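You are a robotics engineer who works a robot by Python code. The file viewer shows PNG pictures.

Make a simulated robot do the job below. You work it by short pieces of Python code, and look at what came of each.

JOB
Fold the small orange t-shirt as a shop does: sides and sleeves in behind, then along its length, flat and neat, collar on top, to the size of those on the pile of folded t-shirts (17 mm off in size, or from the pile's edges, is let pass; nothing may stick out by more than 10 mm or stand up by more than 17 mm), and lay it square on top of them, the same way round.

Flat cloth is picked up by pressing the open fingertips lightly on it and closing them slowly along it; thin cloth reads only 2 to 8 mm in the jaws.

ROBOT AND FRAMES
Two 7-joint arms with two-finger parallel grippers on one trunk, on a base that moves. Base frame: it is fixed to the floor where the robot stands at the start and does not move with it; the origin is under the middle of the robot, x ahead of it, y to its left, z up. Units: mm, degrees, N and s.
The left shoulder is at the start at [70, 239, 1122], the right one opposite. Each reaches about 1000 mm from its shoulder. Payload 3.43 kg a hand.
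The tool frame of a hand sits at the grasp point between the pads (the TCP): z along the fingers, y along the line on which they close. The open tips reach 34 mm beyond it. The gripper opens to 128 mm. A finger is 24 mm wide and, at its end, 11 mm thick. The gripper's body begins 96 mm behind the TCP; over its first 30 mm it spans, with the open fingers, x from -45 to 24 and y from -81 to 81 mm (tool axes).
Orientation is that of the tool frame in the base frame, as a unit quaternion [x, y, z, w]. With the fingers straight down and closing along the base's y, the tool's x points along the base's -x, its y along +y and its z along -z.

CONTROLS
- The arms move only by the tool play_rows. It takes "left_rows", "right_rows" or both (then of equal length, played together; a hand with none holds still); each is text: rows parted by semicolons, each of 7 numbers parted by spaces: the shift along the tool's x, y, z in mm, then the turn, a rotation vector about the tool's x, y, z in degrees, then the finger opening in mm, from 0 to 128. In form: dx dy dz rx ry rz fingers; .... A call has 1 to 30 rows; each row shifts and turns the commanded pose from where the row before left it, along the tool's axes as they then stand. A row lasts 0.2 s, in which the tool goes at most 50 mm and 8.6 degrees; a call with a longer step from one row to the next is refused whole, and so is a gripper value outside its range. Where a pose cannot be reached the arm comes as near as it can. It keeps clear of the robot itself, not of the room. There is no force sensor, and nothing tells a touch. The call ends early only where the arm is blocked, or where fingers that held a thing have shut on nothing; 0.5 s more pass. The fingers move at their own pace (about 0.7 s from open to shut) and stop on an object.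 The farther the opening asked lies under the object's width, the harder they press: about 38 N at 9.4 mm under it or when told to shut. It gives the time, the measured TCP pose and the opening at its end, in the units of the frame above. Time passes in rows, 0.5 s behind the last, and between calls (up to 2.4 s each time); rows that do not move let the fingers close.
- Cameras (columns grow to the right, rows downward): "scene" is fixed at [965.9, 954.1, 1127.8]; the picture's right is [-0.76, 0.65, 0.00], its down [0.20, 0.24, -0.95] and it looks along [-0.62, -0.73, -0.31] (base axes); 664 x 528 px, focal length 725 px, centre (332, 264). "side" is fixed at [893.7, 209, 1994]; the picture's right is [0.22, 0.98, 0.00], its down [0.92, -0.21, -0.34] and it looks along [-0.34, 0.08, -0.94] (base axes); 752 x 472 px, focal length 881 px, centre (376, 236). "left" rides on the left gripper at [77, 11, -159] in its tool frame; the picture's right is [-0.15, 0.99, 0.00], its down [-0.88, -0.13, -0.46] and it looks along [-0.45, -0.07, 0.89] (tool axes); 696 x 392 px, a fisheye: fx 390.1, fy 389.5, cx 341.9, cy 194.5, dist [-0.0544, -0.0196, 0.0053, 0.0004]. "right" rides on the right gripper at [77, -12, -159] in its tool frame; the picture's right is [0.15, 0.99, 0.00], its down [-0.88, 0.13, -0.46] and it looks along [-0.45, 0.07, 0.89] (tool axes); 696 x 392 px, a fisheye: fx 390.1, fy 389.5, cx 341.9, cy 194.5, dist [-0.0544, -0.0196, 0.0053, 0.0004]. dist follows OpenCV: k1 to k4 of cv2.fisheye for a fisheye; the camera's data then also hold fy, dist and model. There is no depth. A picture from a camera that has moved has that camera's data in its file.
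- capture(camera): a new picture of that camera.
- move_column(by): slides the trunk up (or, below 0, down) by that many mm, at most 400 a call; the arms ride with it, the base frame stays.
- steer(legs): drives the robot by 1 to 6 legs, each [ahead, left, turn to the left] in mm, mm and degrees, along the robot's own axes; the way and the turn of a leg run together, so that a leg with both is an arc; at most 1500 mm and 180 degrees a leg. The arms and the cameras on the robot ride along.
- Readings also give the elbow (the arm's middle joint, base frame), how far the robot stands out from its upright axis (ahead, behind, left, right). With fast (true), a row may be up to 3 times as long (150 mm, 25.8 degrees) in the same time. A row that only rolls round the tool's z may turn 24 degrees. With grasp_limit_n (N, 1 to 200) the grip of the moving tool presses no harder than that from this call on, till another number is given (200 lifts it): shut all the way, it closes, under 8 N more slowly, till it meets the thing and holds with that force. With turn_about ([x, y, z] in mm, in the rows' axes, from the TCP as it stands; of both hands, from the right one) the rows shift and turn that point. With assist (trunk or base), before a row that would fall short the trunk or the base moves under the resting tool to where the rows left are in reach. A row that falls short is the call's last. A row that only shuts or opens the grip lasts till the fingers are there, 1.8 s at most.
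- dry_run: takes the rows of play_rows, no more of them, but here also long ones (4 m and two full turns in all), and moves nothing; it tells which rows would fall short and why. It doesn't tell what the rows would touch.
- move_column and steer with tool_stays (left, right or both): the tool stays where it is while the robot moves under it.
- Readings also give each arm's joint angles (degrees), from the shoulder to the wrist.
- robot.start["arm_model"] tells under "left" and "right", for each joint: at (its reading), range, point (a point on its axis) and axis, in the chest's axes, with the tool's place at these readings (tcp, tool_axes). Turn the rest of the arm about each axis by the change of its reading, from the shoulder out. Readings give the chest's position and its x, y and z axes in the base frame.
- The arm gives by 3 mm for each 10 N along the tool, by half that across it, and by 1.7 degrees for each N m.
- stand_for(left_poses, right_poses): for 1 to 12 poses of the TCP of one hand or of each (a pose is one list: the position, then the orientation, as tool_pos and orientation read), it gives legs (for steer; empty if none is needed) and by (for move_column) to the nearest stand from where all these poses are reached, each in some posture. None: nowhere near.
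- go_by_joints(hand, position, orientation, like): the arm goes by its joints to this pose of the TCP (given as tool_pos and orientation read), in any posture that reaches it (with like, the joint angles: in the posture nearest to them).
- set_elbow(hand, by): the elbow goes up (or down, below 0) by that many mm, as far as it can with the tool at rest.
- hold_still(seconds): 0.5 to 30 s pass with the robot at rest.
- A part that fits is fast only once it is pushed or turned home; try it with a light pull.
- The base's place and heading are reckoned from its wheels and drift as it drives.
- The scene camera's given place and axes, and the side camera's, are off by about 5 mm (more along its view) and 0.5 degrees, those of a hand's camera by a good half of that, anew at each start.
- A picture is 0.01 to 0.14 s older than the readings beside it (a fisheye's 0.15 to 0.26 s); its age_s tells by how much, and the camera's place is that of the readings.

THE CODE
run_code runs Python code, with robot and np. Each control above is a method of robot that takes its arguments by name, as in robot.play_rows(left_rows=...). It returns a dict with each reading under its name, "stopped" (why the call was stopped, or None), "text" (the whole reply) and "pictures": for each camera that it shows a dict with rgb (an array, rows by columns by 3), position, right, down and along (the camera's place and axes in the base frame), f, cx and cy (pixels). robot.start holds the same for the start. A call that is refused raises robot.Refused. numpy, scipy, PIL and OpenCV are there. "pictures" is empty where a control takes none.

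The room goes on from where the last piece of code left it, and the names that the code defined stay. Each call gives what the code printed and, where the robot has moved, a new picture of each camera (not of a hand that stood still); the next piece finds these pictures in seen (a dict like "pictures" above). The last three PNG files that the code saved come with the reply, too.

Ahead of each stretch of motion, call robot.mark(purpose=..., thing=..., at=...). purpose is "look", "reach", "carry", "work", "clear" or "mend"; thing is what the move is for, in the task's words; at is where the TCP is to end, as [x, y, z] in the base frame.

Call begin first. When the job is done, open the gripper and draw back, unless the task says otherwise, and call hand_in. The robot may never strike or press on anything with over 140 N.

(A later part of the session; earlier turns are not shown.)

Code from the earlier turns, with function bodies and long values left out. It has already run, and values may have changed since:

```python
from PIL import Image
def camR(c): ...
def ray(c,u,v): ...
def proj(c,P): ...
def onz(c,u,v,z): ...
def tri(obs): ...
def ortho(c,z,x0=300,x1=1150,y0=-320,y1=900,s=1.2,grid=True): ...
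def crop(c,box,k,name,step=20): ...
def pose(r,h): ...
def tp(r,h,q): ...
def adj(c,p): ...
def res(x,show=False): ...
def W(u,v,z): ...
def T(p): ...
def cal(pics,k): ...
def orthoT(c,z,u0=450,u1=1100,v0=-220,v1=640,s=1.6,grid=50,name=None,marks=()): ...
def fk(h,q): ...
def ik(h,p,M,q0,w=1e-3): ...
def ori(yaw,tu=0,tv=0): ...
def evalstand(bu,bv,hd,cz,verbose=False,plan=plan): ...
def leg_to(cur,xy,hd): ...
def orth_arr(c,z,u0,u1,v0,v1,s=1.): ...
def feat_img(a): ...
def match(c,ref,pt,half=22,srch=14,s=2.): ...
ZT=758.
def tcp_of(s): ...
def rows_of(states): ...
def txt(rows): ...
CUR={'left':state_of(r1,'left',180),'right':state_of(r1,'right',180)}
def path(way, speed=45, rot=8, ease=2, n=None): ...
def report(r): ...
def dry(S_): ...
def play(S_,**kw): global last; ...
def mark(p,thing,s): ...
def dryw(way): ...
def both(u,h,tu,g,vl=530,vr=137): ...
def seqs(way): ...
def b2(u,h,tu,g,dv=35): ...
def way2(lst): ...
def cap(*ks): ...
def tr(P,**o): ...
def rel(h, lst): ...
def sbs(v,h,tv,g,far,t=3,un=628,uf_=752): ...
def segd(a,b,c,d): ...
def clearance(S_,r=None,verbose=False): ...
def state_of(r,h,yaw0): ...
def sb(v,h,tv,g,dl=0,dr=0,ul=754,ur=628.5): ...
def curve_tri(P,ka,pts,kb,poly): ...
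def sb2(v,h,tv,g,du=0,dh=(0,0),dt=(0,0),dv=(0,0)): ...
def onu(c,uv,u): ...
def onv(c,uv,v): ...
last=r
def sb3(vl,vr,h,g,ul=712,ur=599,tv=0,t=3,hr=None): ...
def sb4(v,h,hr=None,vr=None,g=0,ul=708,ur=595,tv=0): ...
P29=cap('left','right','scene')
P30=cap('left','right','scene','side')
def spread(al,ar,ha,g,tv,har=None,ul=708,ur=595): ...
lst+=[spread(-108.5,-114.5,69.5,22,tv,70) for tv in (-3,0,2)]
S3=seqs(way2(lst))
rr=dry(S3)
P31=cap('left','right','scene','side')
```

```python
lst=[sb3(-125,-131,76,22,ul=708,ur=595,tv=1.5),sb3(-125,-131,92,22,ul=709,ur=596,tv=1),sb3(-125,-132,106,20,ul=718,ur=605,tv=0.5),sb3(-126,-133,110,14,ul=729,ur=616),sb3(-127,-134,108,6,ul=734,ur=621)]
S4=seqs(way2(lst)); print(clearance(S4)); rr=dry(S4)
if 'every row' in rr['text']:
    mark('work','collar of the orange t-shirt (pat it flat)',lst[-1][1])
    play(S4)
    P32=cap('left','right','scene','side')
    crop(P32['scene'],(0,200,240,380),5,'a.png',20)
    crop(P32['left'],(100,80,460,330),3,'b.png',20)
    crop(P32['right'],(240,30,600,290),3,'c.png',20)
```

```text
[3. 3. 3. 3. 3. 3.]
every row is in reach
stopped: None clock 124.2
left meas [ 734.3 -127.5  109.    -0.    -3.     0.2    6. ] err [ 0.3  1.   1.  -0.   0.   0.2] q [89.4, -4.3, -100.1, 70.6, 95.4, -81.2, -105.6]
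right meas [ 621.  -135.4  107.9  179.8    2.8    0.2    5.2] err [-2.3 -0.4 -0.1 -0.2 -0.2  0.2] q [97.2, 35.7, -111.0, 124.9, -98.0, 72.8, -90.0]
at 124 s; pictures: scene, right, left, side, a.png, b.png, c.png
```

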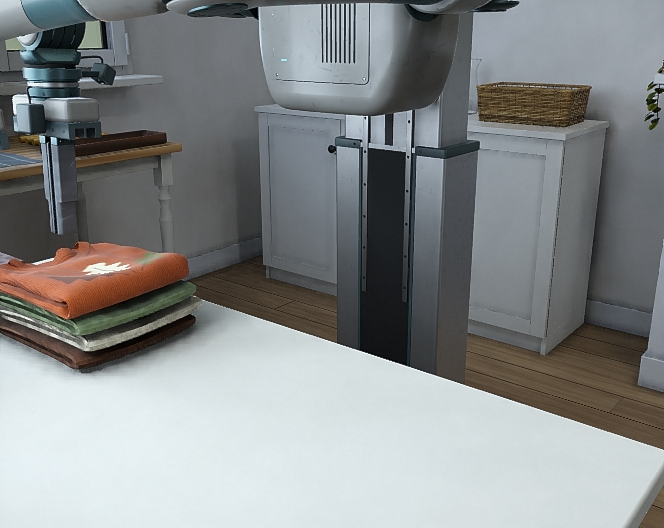

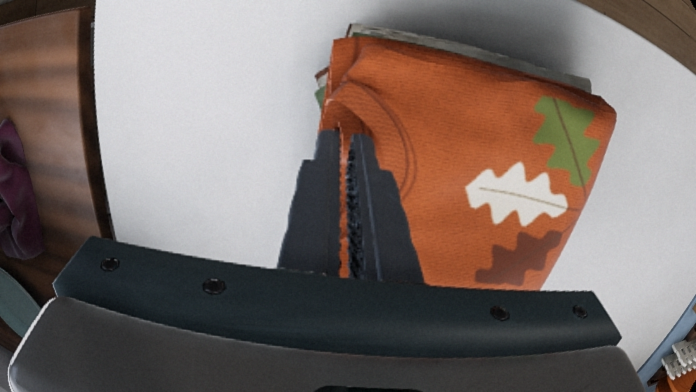

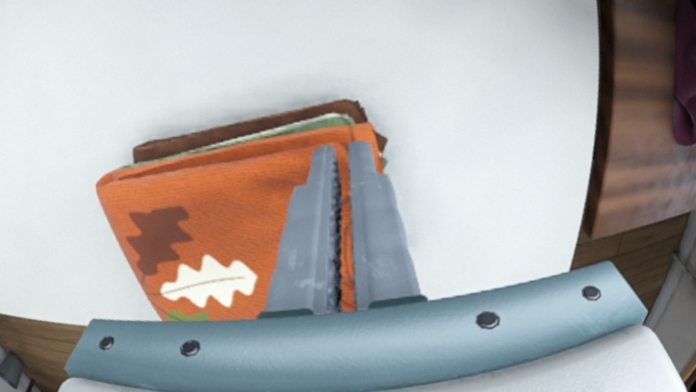

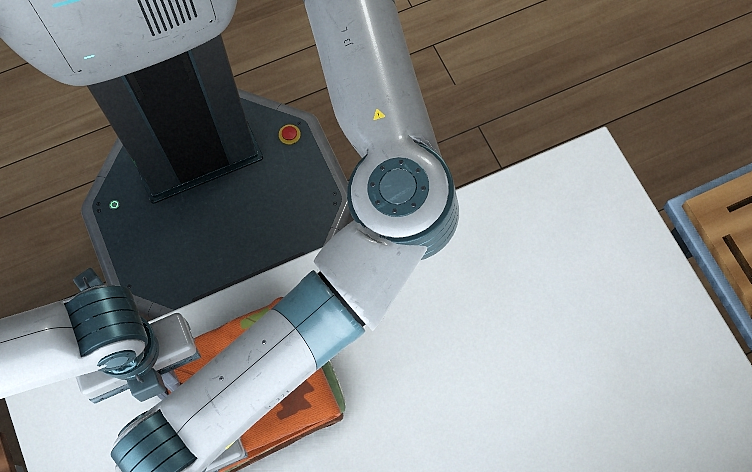

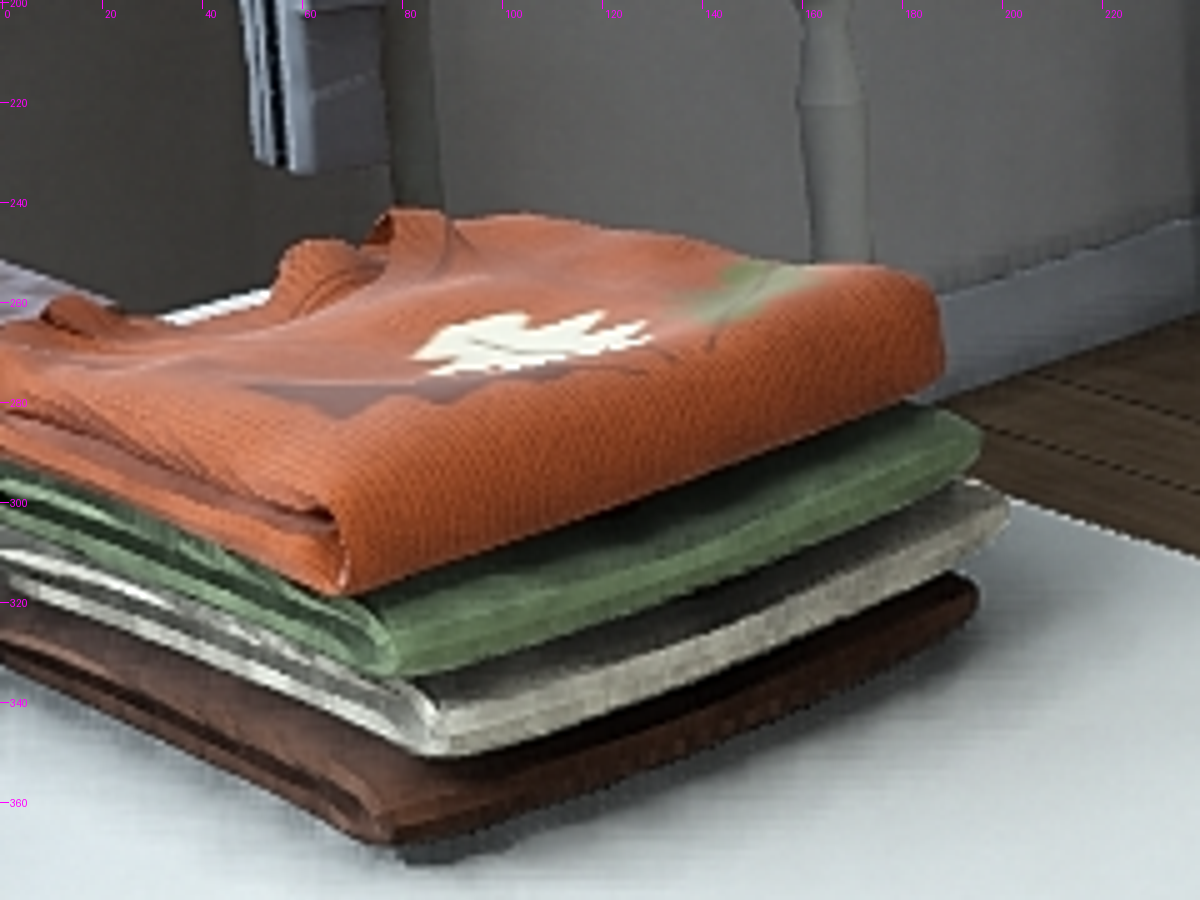

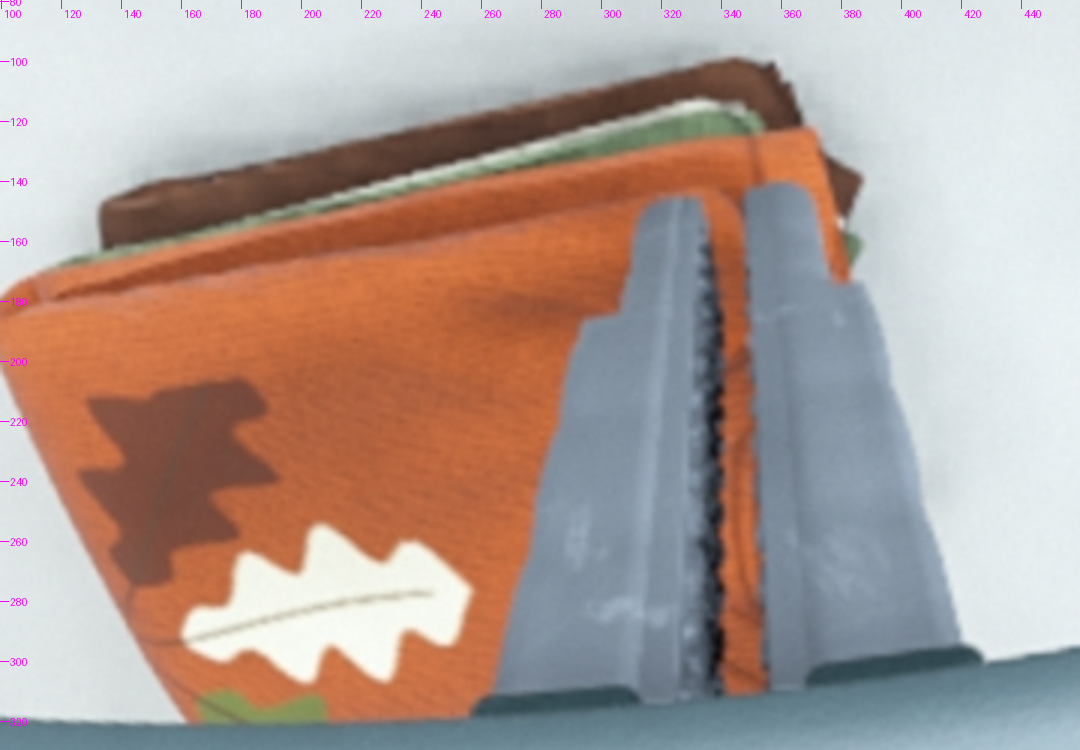

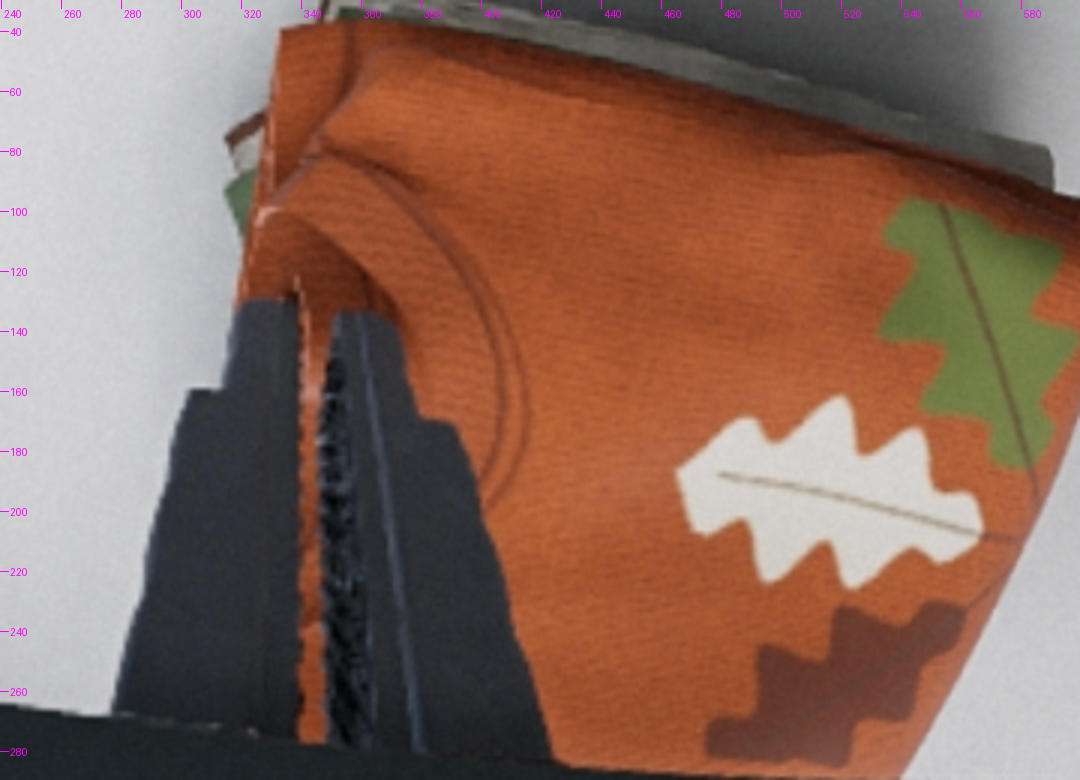

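```python
print('near tip',tr(P32,right=(329,99),scene=(76,242)))
print('near seam',tr(P32,right=(347,79),scene=(88,242)))
print('near shoulder',onu(cal(P32,'scene'),(103,243),575), onu(cal(P32,'scene'),(130,247),570))
print('bump',tr(P32,right=(341,140),scene=(60,248)))
print('far tip',onu(cal(P32,'scene'),(12,259),696))
print('leaf tip',tr(P32,left=(257,277),right=(465,187)))
print('leaf stem',tr(P32,left=(160,292),right=(567,208)))
print('brown leaf',tr(P32,left=(125,237),right=(506,290)) ,tr(P32,left=(144,273),right=(558,231)))
print('green leaf',tr(P32,left=(167,314),right=(579,186)))
orthoT(cal(P32,'left'),ZT+80,520,800,-200,100,3,grid=20,name='a.png')
orthoT(cal(P32,'right'),ZT+80,520,800,-200,100,3,grid=20,name='b.png')
crop(P32['scene'],(0,225,130,325),9,'c.png',10)
```

```text
near tip (array([ 599.2, -146.3,   87.2]), [0.8, 0.8])
near seam (array([ 586.3, -137.9,   85.8]), [0.6, 0.6])
near shoulder [ 575.  -120.5   85. ] [570.  -66.6  88.1]
bump (array([ 626.2, -137.6,   85.9]), [3.6, 3.6])
far tip [ 696.  -141.2   87.8]
leaf tip (array([643.5, -50.8,  84.8]), [0.4, 0.4])
leaf stem (array([643. ,  31. ,  95.1]), [0.4, 0.4])
brown leaf (array([712.2,   8. , 113.7]), [9.6, 9.6]) (array([663.9,  34.6,  94.9]), [1.9, 1.9])
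green leaf (array([622.9,  31.6,  99.2]), [1.6, 1.6])
at 124 s; pictures: a.png, b.png, c.png
```

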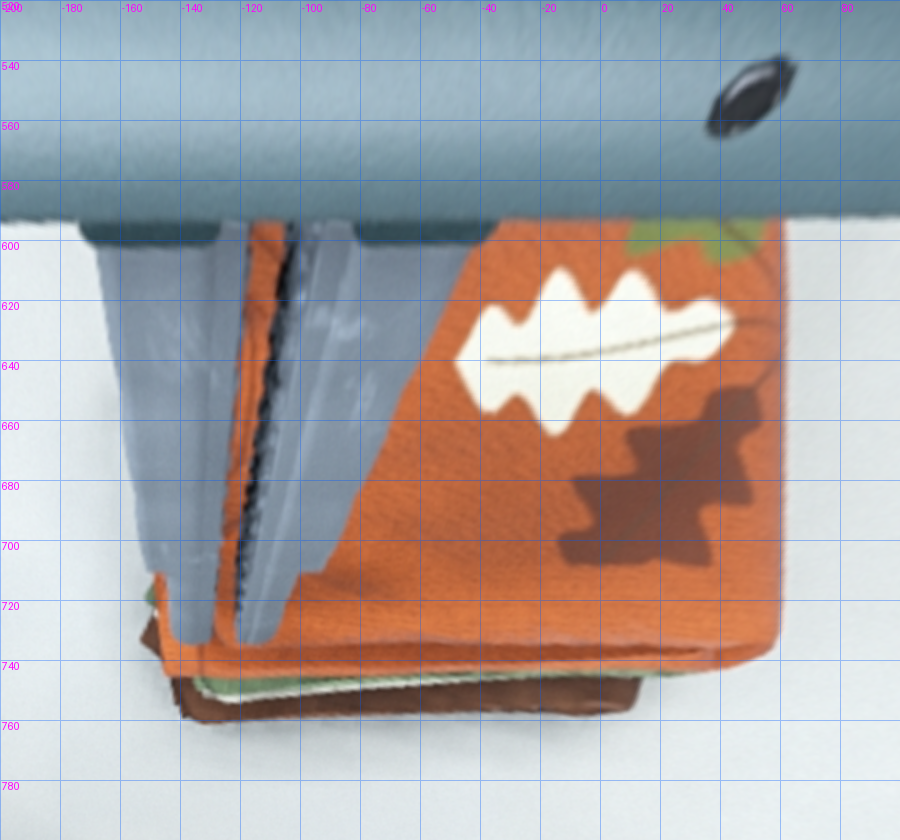

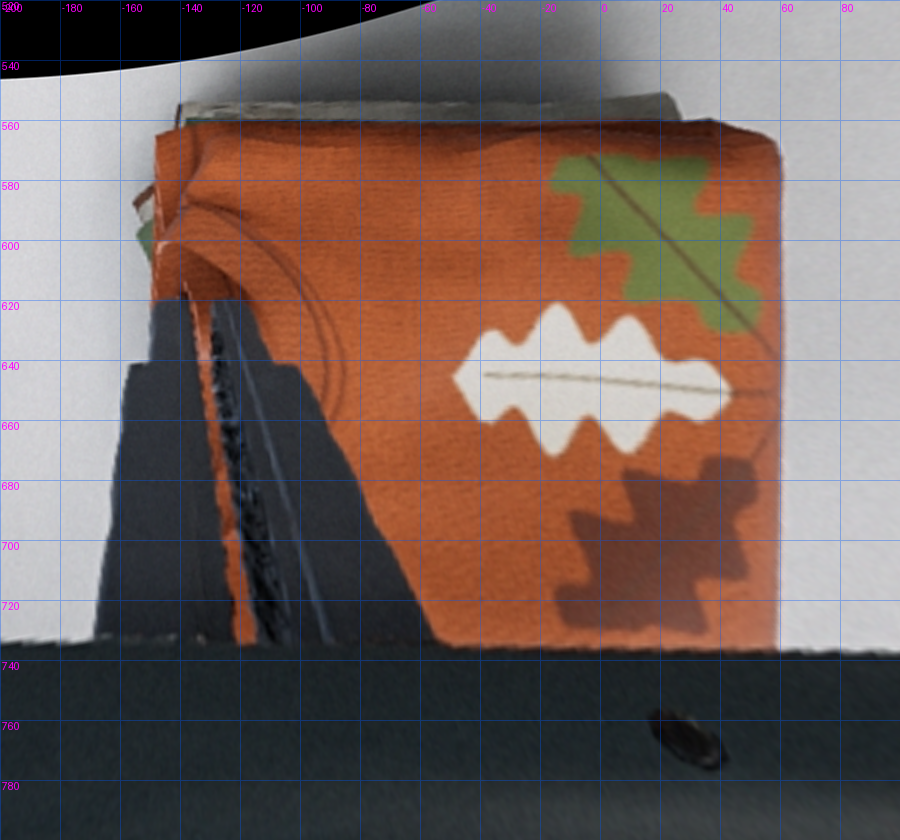

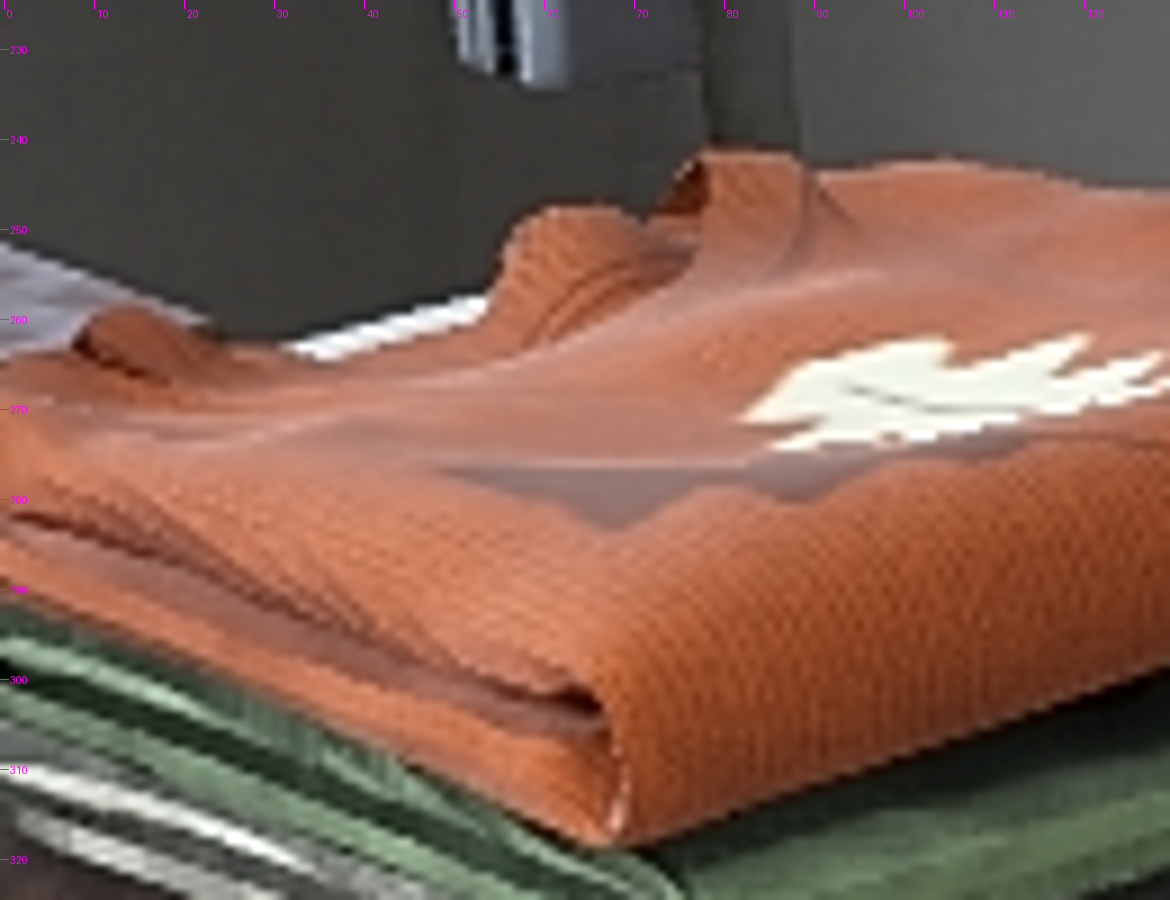

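```python
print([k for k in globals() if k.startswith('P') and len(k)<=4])
c0=cal(robot.start['pictures'],'side')
orthoT(c0,ZT+4,450,1100,-220,640,1.4,grid=50,name='a.png')
orthoT(c0,ZT+58,520,800,-200,100,3,grid=20,name='b.png')
```

```text
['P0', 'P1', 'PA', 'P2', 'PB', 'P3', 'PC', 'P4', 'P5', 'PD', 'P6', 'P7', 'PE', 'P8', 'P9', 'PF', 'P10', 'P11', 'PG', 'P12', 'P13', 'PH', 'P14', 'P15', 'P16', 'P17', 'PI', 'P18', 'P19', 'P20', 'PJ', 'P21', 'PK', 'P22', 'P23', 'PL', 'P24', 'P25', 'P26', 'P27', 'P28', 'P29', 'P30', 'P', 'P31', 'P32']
at 124 s; pictures: a.png, b.png
```

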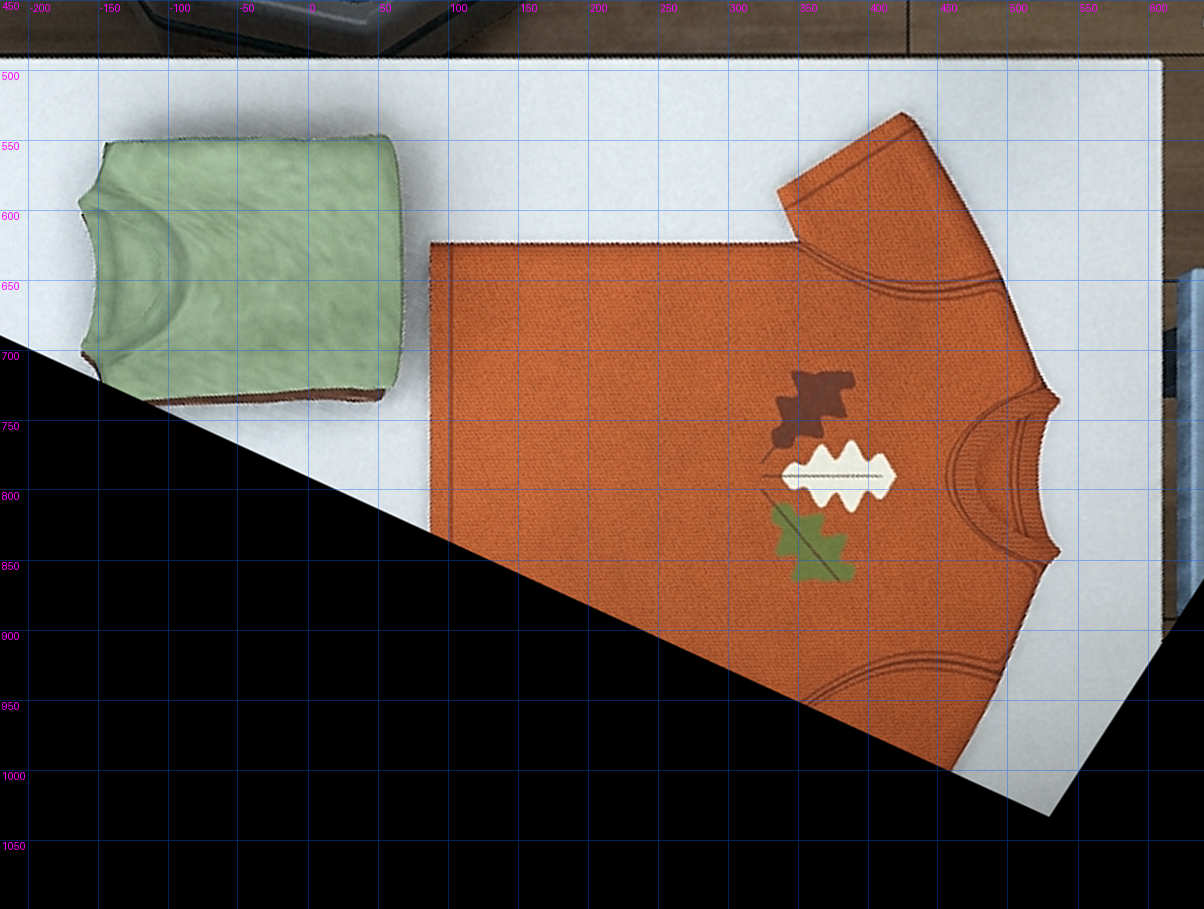

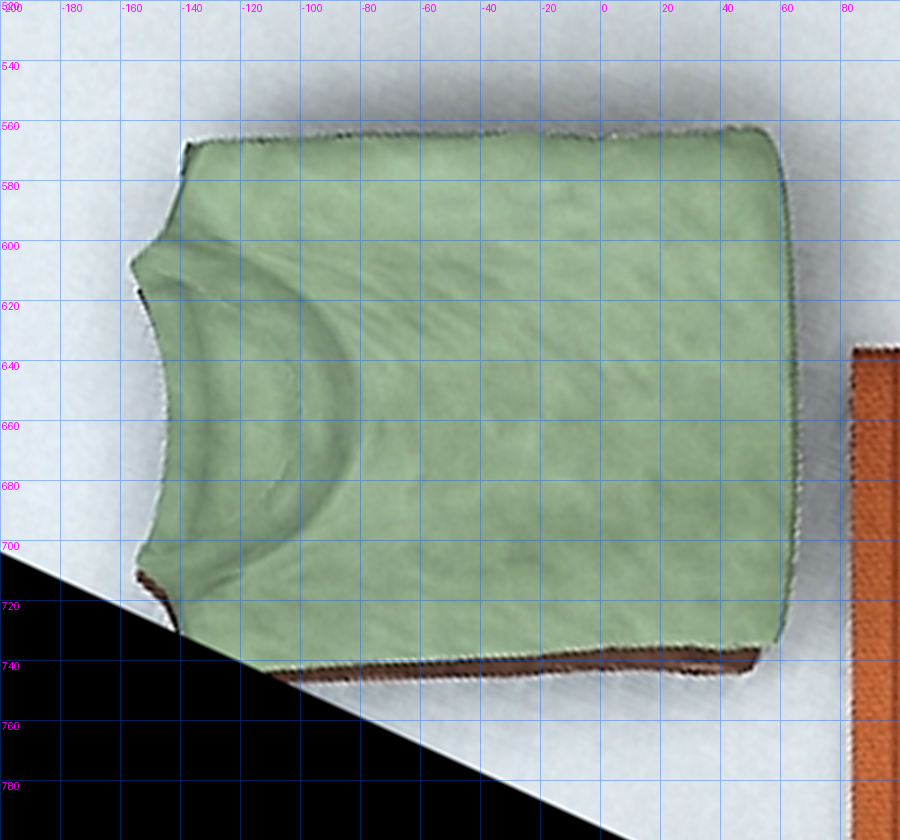

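```python
print(CUR)
im0=orthoT(c0,ZT+4,690,890,400,560,4,grid=20)
im0=im0.rotate(180)
im1=orthoT(cal(P32,'right'),ZT+83,545,745,-175,-15,4,grid=20)
o=Image.new('RGB',(1280,800)); o.paste(im0,(0,0)); o.paste(im1,(640,0)); o.save('a.png')
crop(P32['right'],(305,25,435,165),8,'b.png',10)
crop(P30['right'],(280,85,400,225),7,'c.png',10)
```

```text
{'left': array([ 734. , -128.5,  108. ,    0. ,   -3. ,    0. ,    6. ]), 'right': array([ 623.3, -135. ,  108. ,  180. ,    3. ,    0. ,    6. ])}
at 124 s; pictures: a.png, b.png, c.png
```

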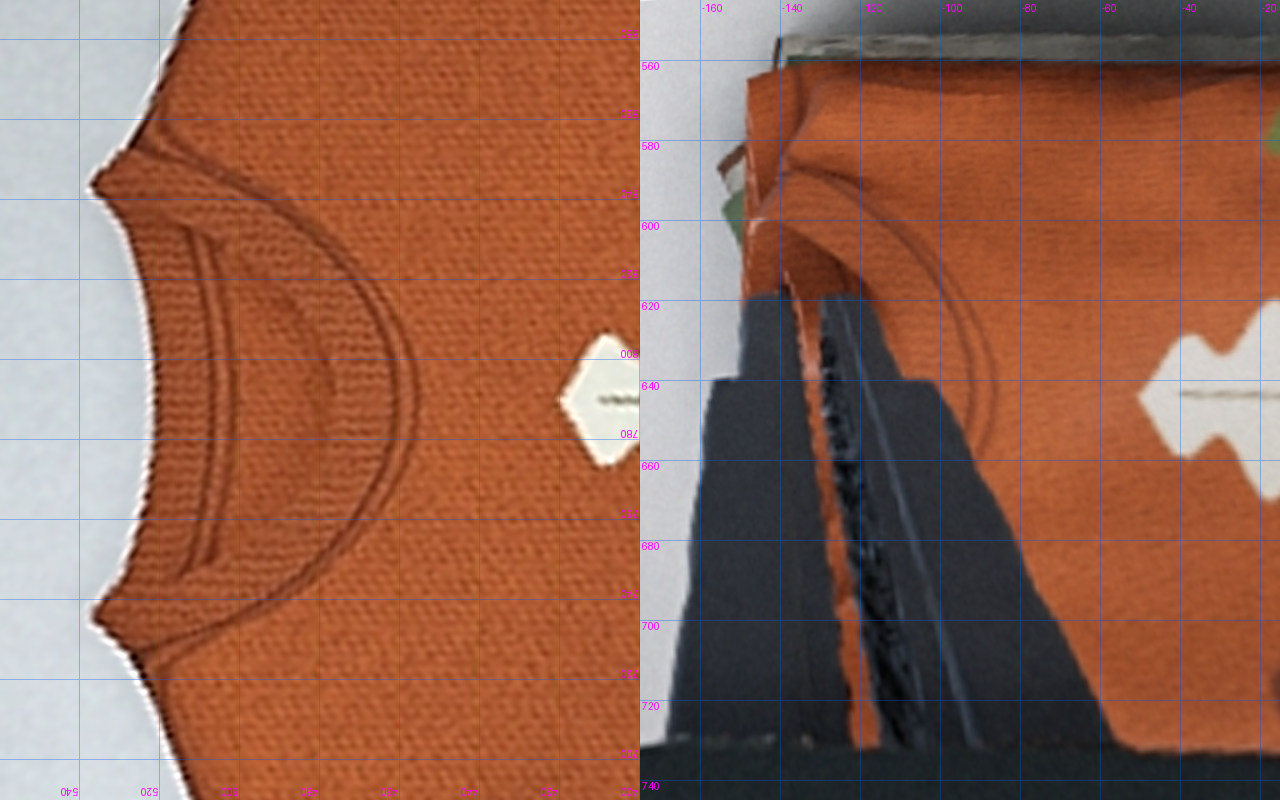

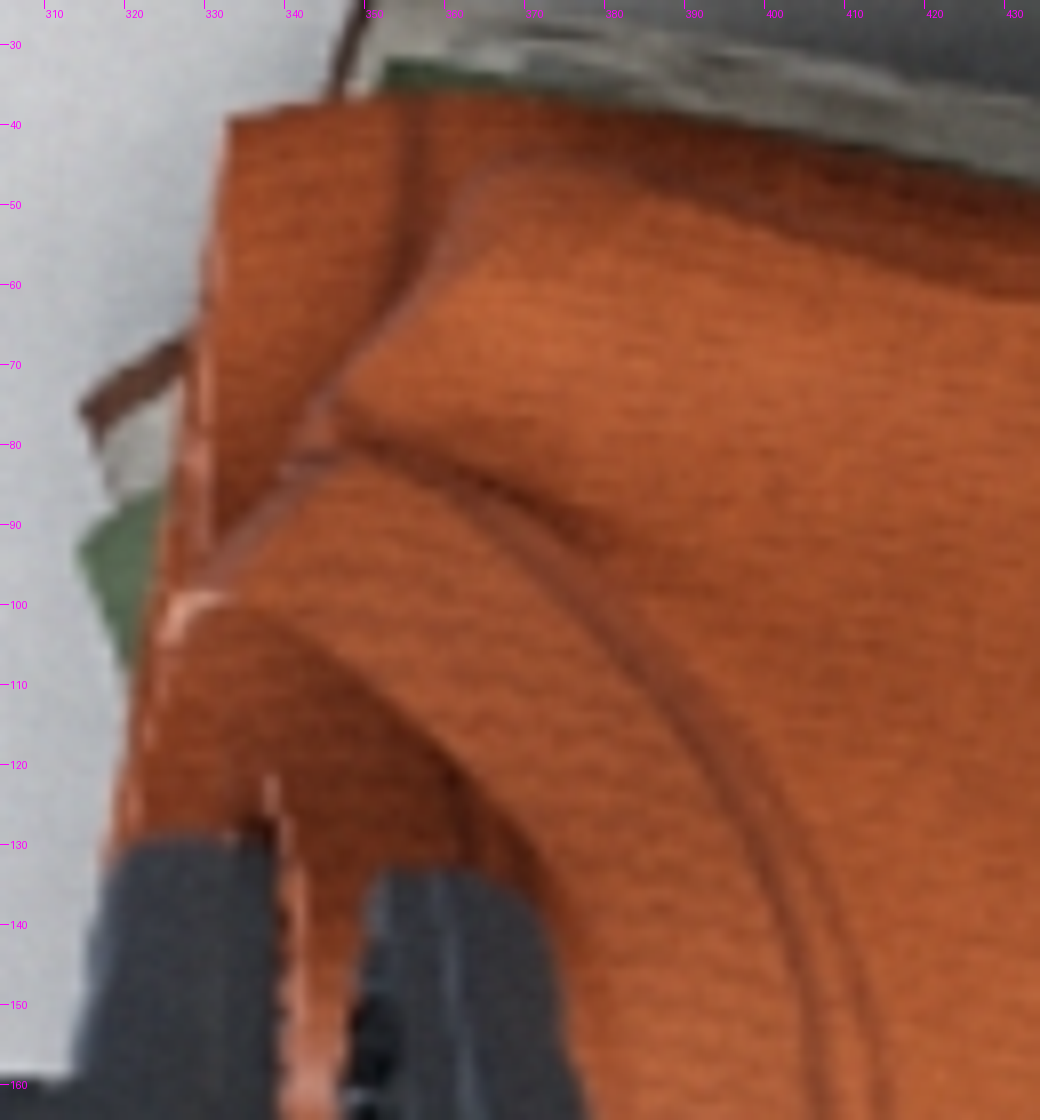

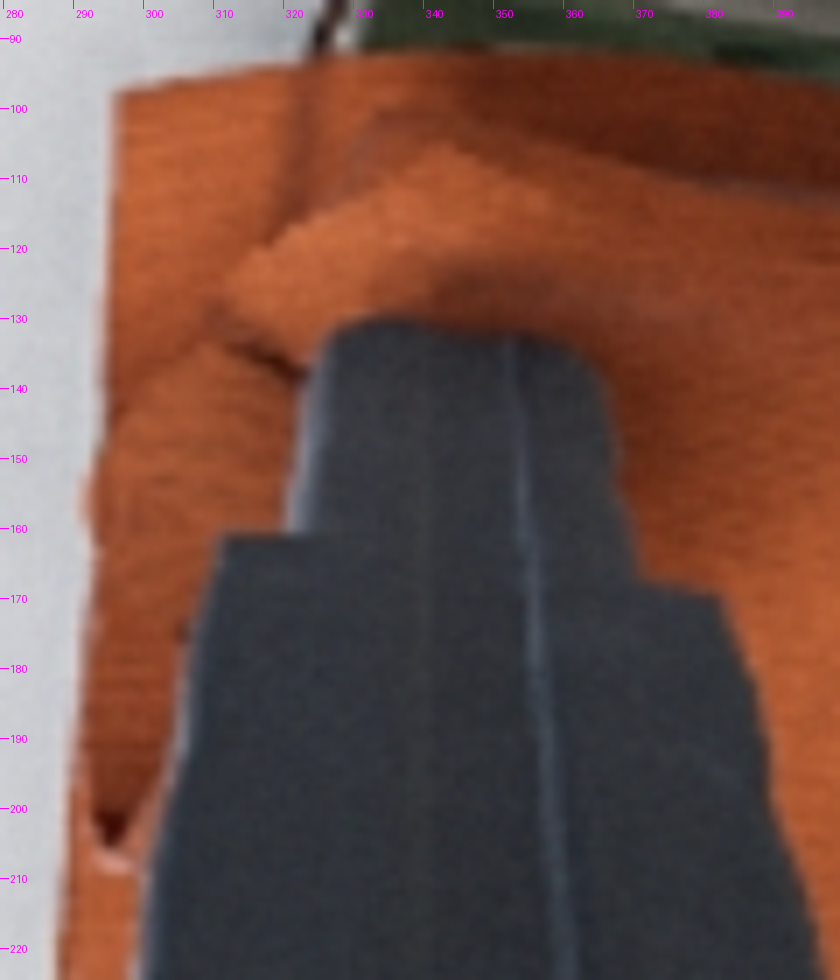

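```python
def LS(u,v,h,g=0,tv=0,t=3): return (u,v-1.5,h,0,-t,tv,g)
def RS(u,v,h,g=0,tv=0,t=3): return (u+2.3,v-1,h,180,t,tv,g)
w={'left':[LS(750,-90,120,3),LS(760,-30,126,0),LS(750,25,126),LS(738,40,124)],
   'right':[RS(631,-129,106,3),RS(643,-126,98,0),RS(646,-125,80),RS(646,-125,66)]}
S5=path(w,speed=26,ease=2); print(len(S5['left'])-1,clearance(S5)); rr=dry(S5)
```

```text
9 [ 3.  5. 10. 17. 26. 38. 50. 64. 69. 67.]
every row is in reach
at 124 s; pictures: scene, side
```

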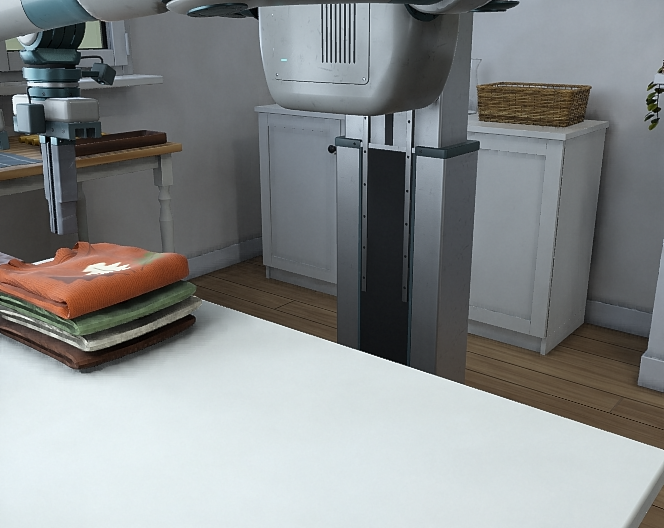

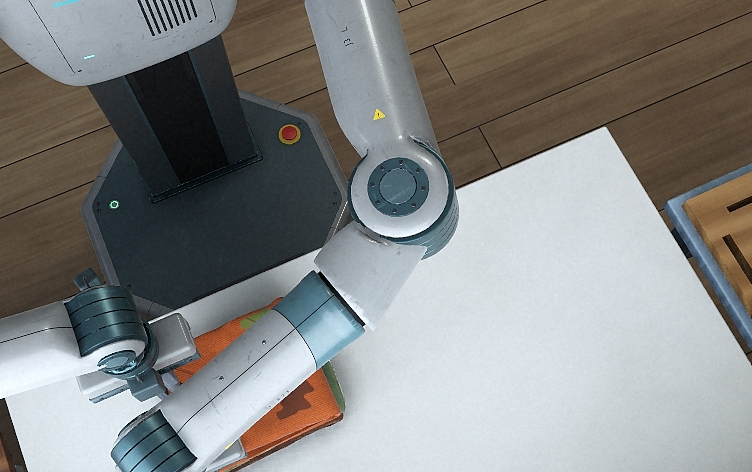

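```python
w={'left':[LS(750,-90,120,3),LS(760,-30,126,0),LS(738,40,124)],
   'right':[RS(631,-129,106,3),RS(641,-126,102,0),RS(646,-125,94)]}
S5=path(w,speed=36,ease=2); print(len(S5['left'])-1,clearance(S5))
mark('reach','back of the collar of the orange t-shirt',w['right'][-1])
play(S5)
P33=cap('left','right','scene','side')
orthoT(cal(P33,'left'),ZT+78,540,780,-190,90,4,grid=20,name='a.png')
orthoT(cal(P33,'right'),ZT+78,540,780,-190,90,4,grid=20,name='b.png')
crop(P33['scene'],(0,200,240,380),5,'c.png',20)
```

```text
7 [ 3.  5. 13. 25. 40. 54. 60. 59.]
stopped: None clock 126.1
left meas [737.9  39.7 125.2  -0.   -2.9   0.2   0. ] err [-0.1  1.2  1.2 -0.   0.1  0.2] q [92.6, 17.3, -101.6, 90.7, 94.9, -80.1, -107.4]
right meas [ 646.1 -125.7   93.8  179.8    2.8    0.3    0. ] err [-2.2  0.3 -0.2 -0.2 -0.2  0.3] q [95.5, 33.7, -110.9, 119.6, -98.1, 71.8, -93.1]
at 126 s; pictures: scene, right, left, side, a.png, b.png, c.png
```

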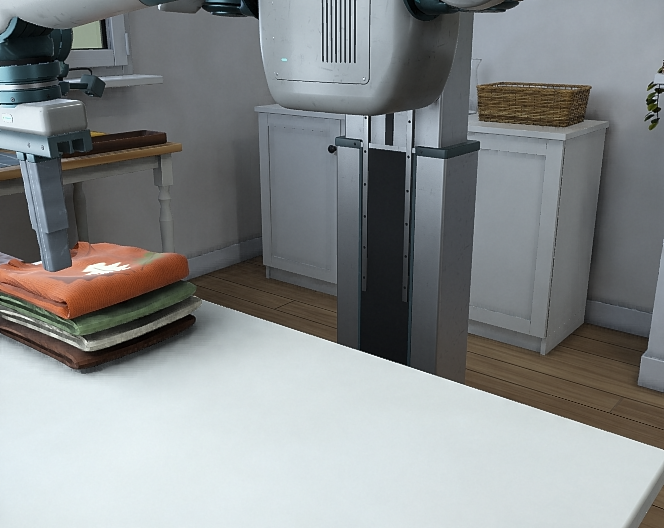

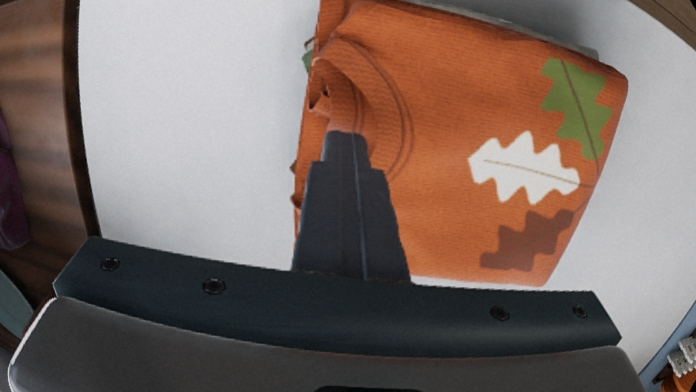

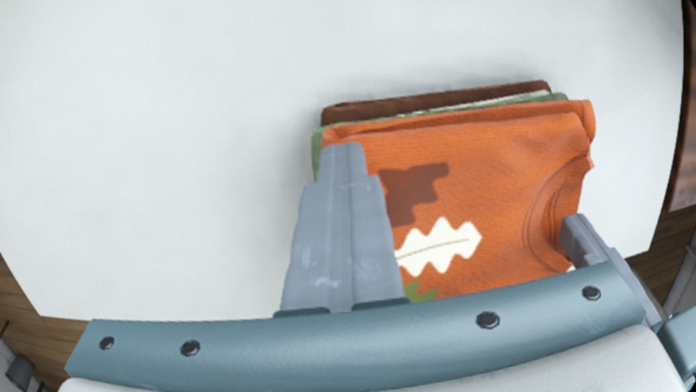

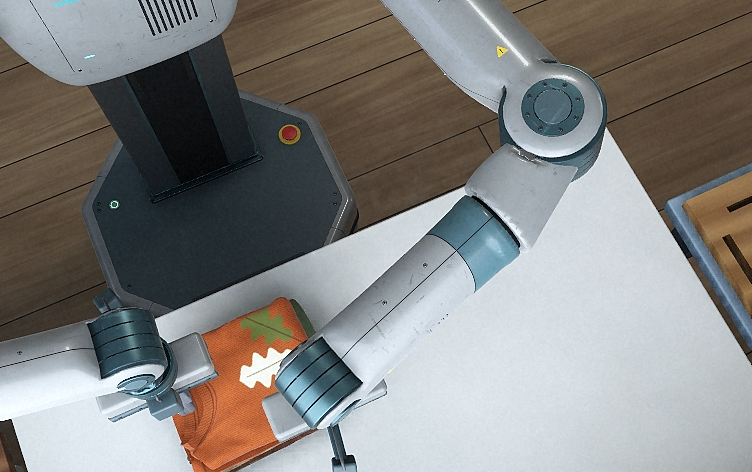

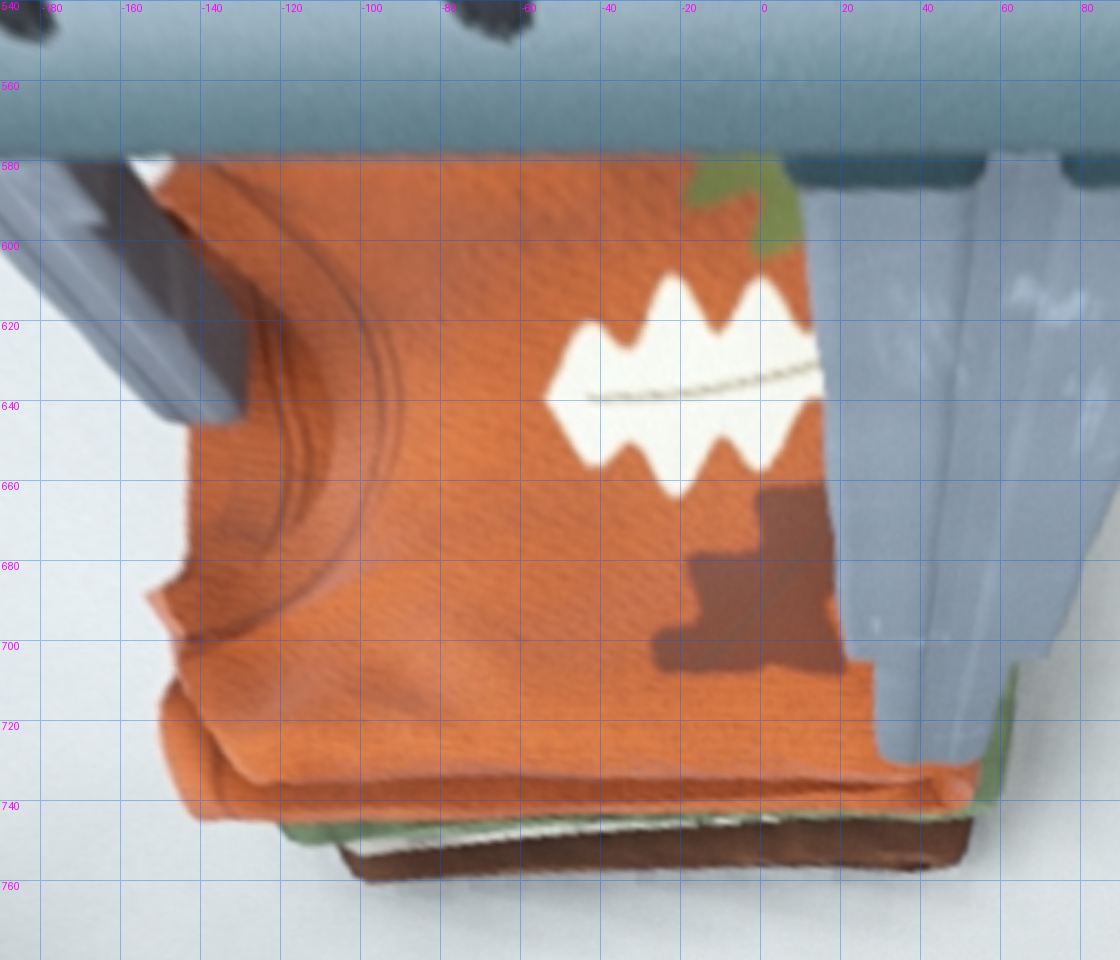

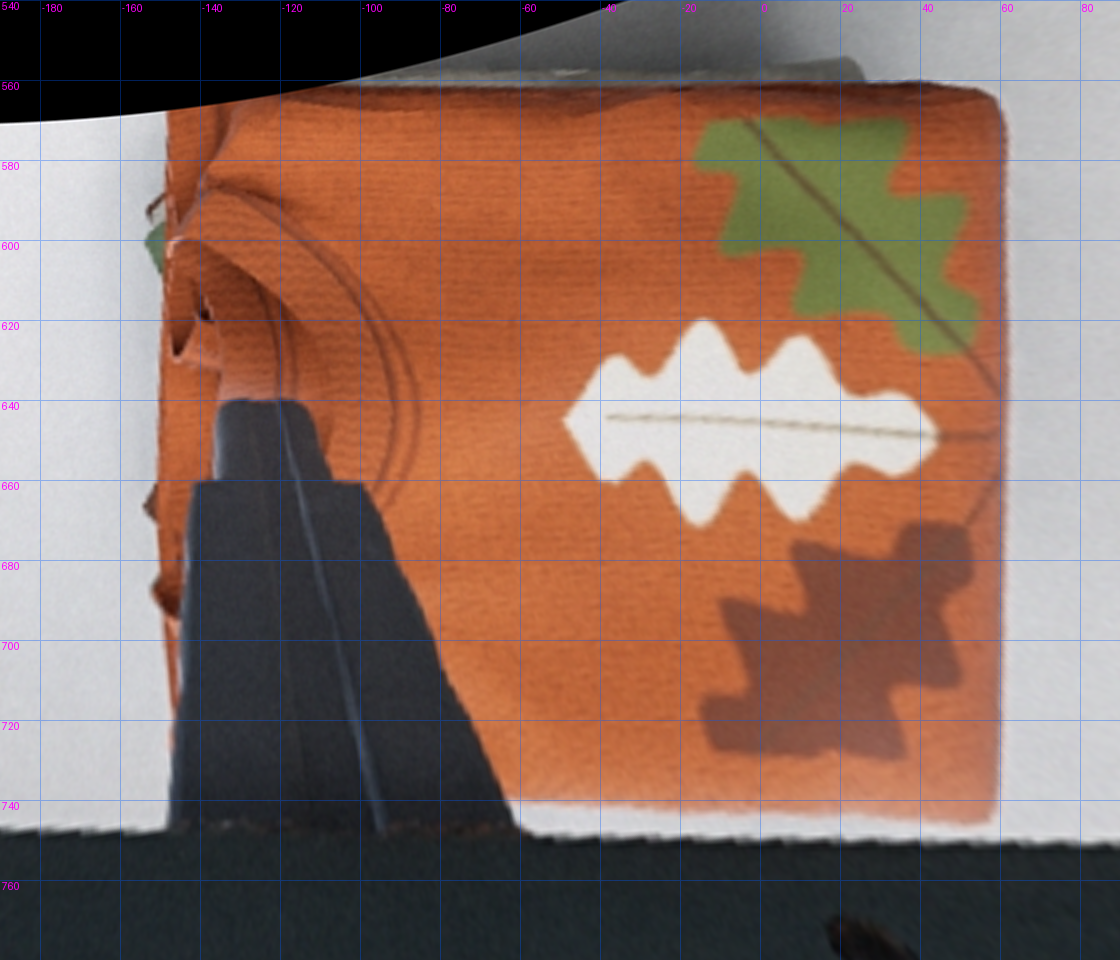

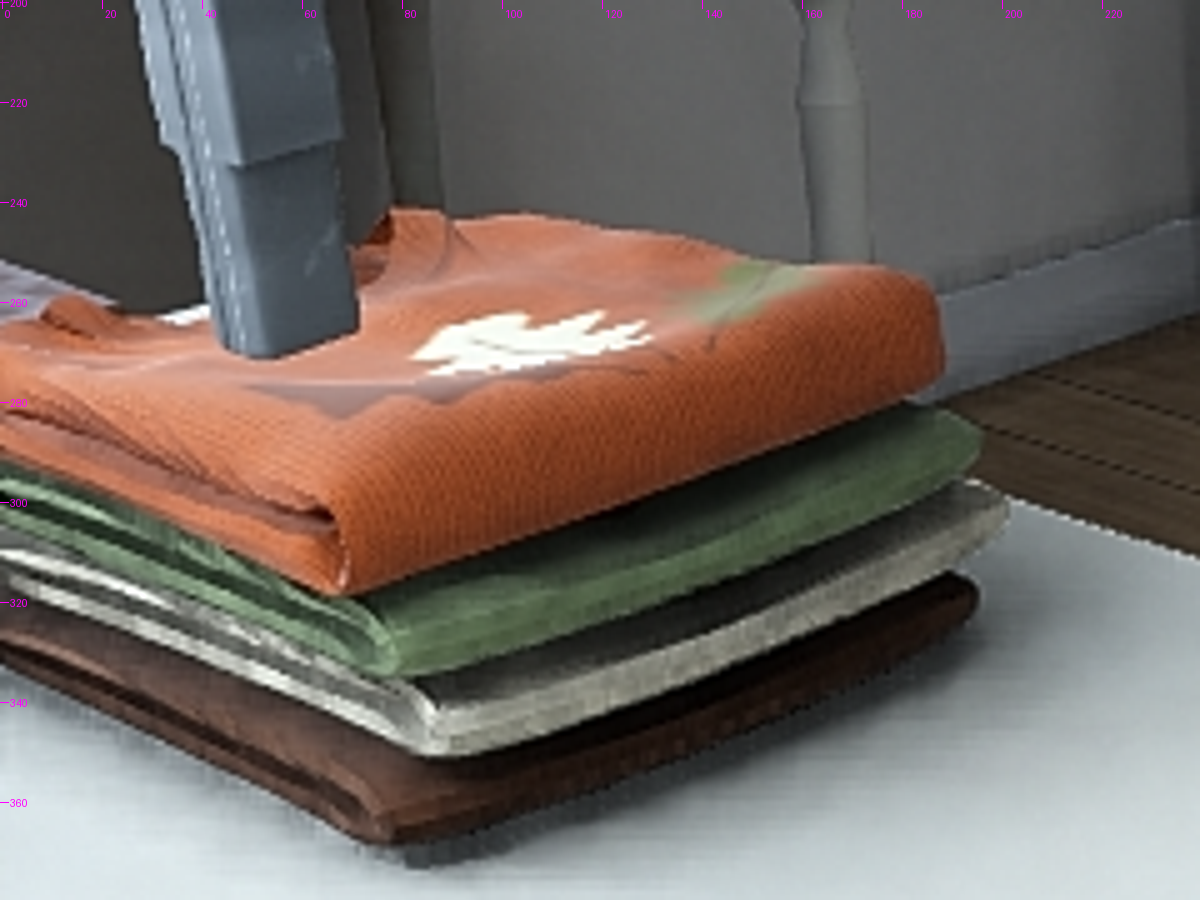

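```python
S6=seqs({'right':[RS(647,-124.5,84),RS(648,-124,73),RS(648,-124,67),RS(648,-124,64)]})
mark('reach','back of the collar of the orange t-shirt',S6['right'][-1])
play(S6)
P34=cap('left','right','scene','side')
orthoT(cal(P34,'left'),ZT+78,540,780,-190,90,4,grid=20,name='a.png')
orthoT(cal(P34,'right'),ZT+72,540,780,-190,90,4,grid=20,name='b.png')
```

```text
stopped: None clock 127.2
left meas [737.2  39.7 125.8  -0.   -3.    0.3   0. ] err [-0.8  1.2  1.8 -0.   0.   0.3] q [92.6, 17.3, -101.6, 90.6, 94.9, -80.1, -107.5]
right meas [ 647.8 -124.4   68.3  179.8    2.8    0.3    0. ] err [-2.5  0.6  4.3 -0.2 -0.2  0.3] q [92.7, 33.1, -111.8, 118.1, -101.0, 70.6, -93.0]
at 128 s; pictures: scene, right, side, a.png, b.png
```

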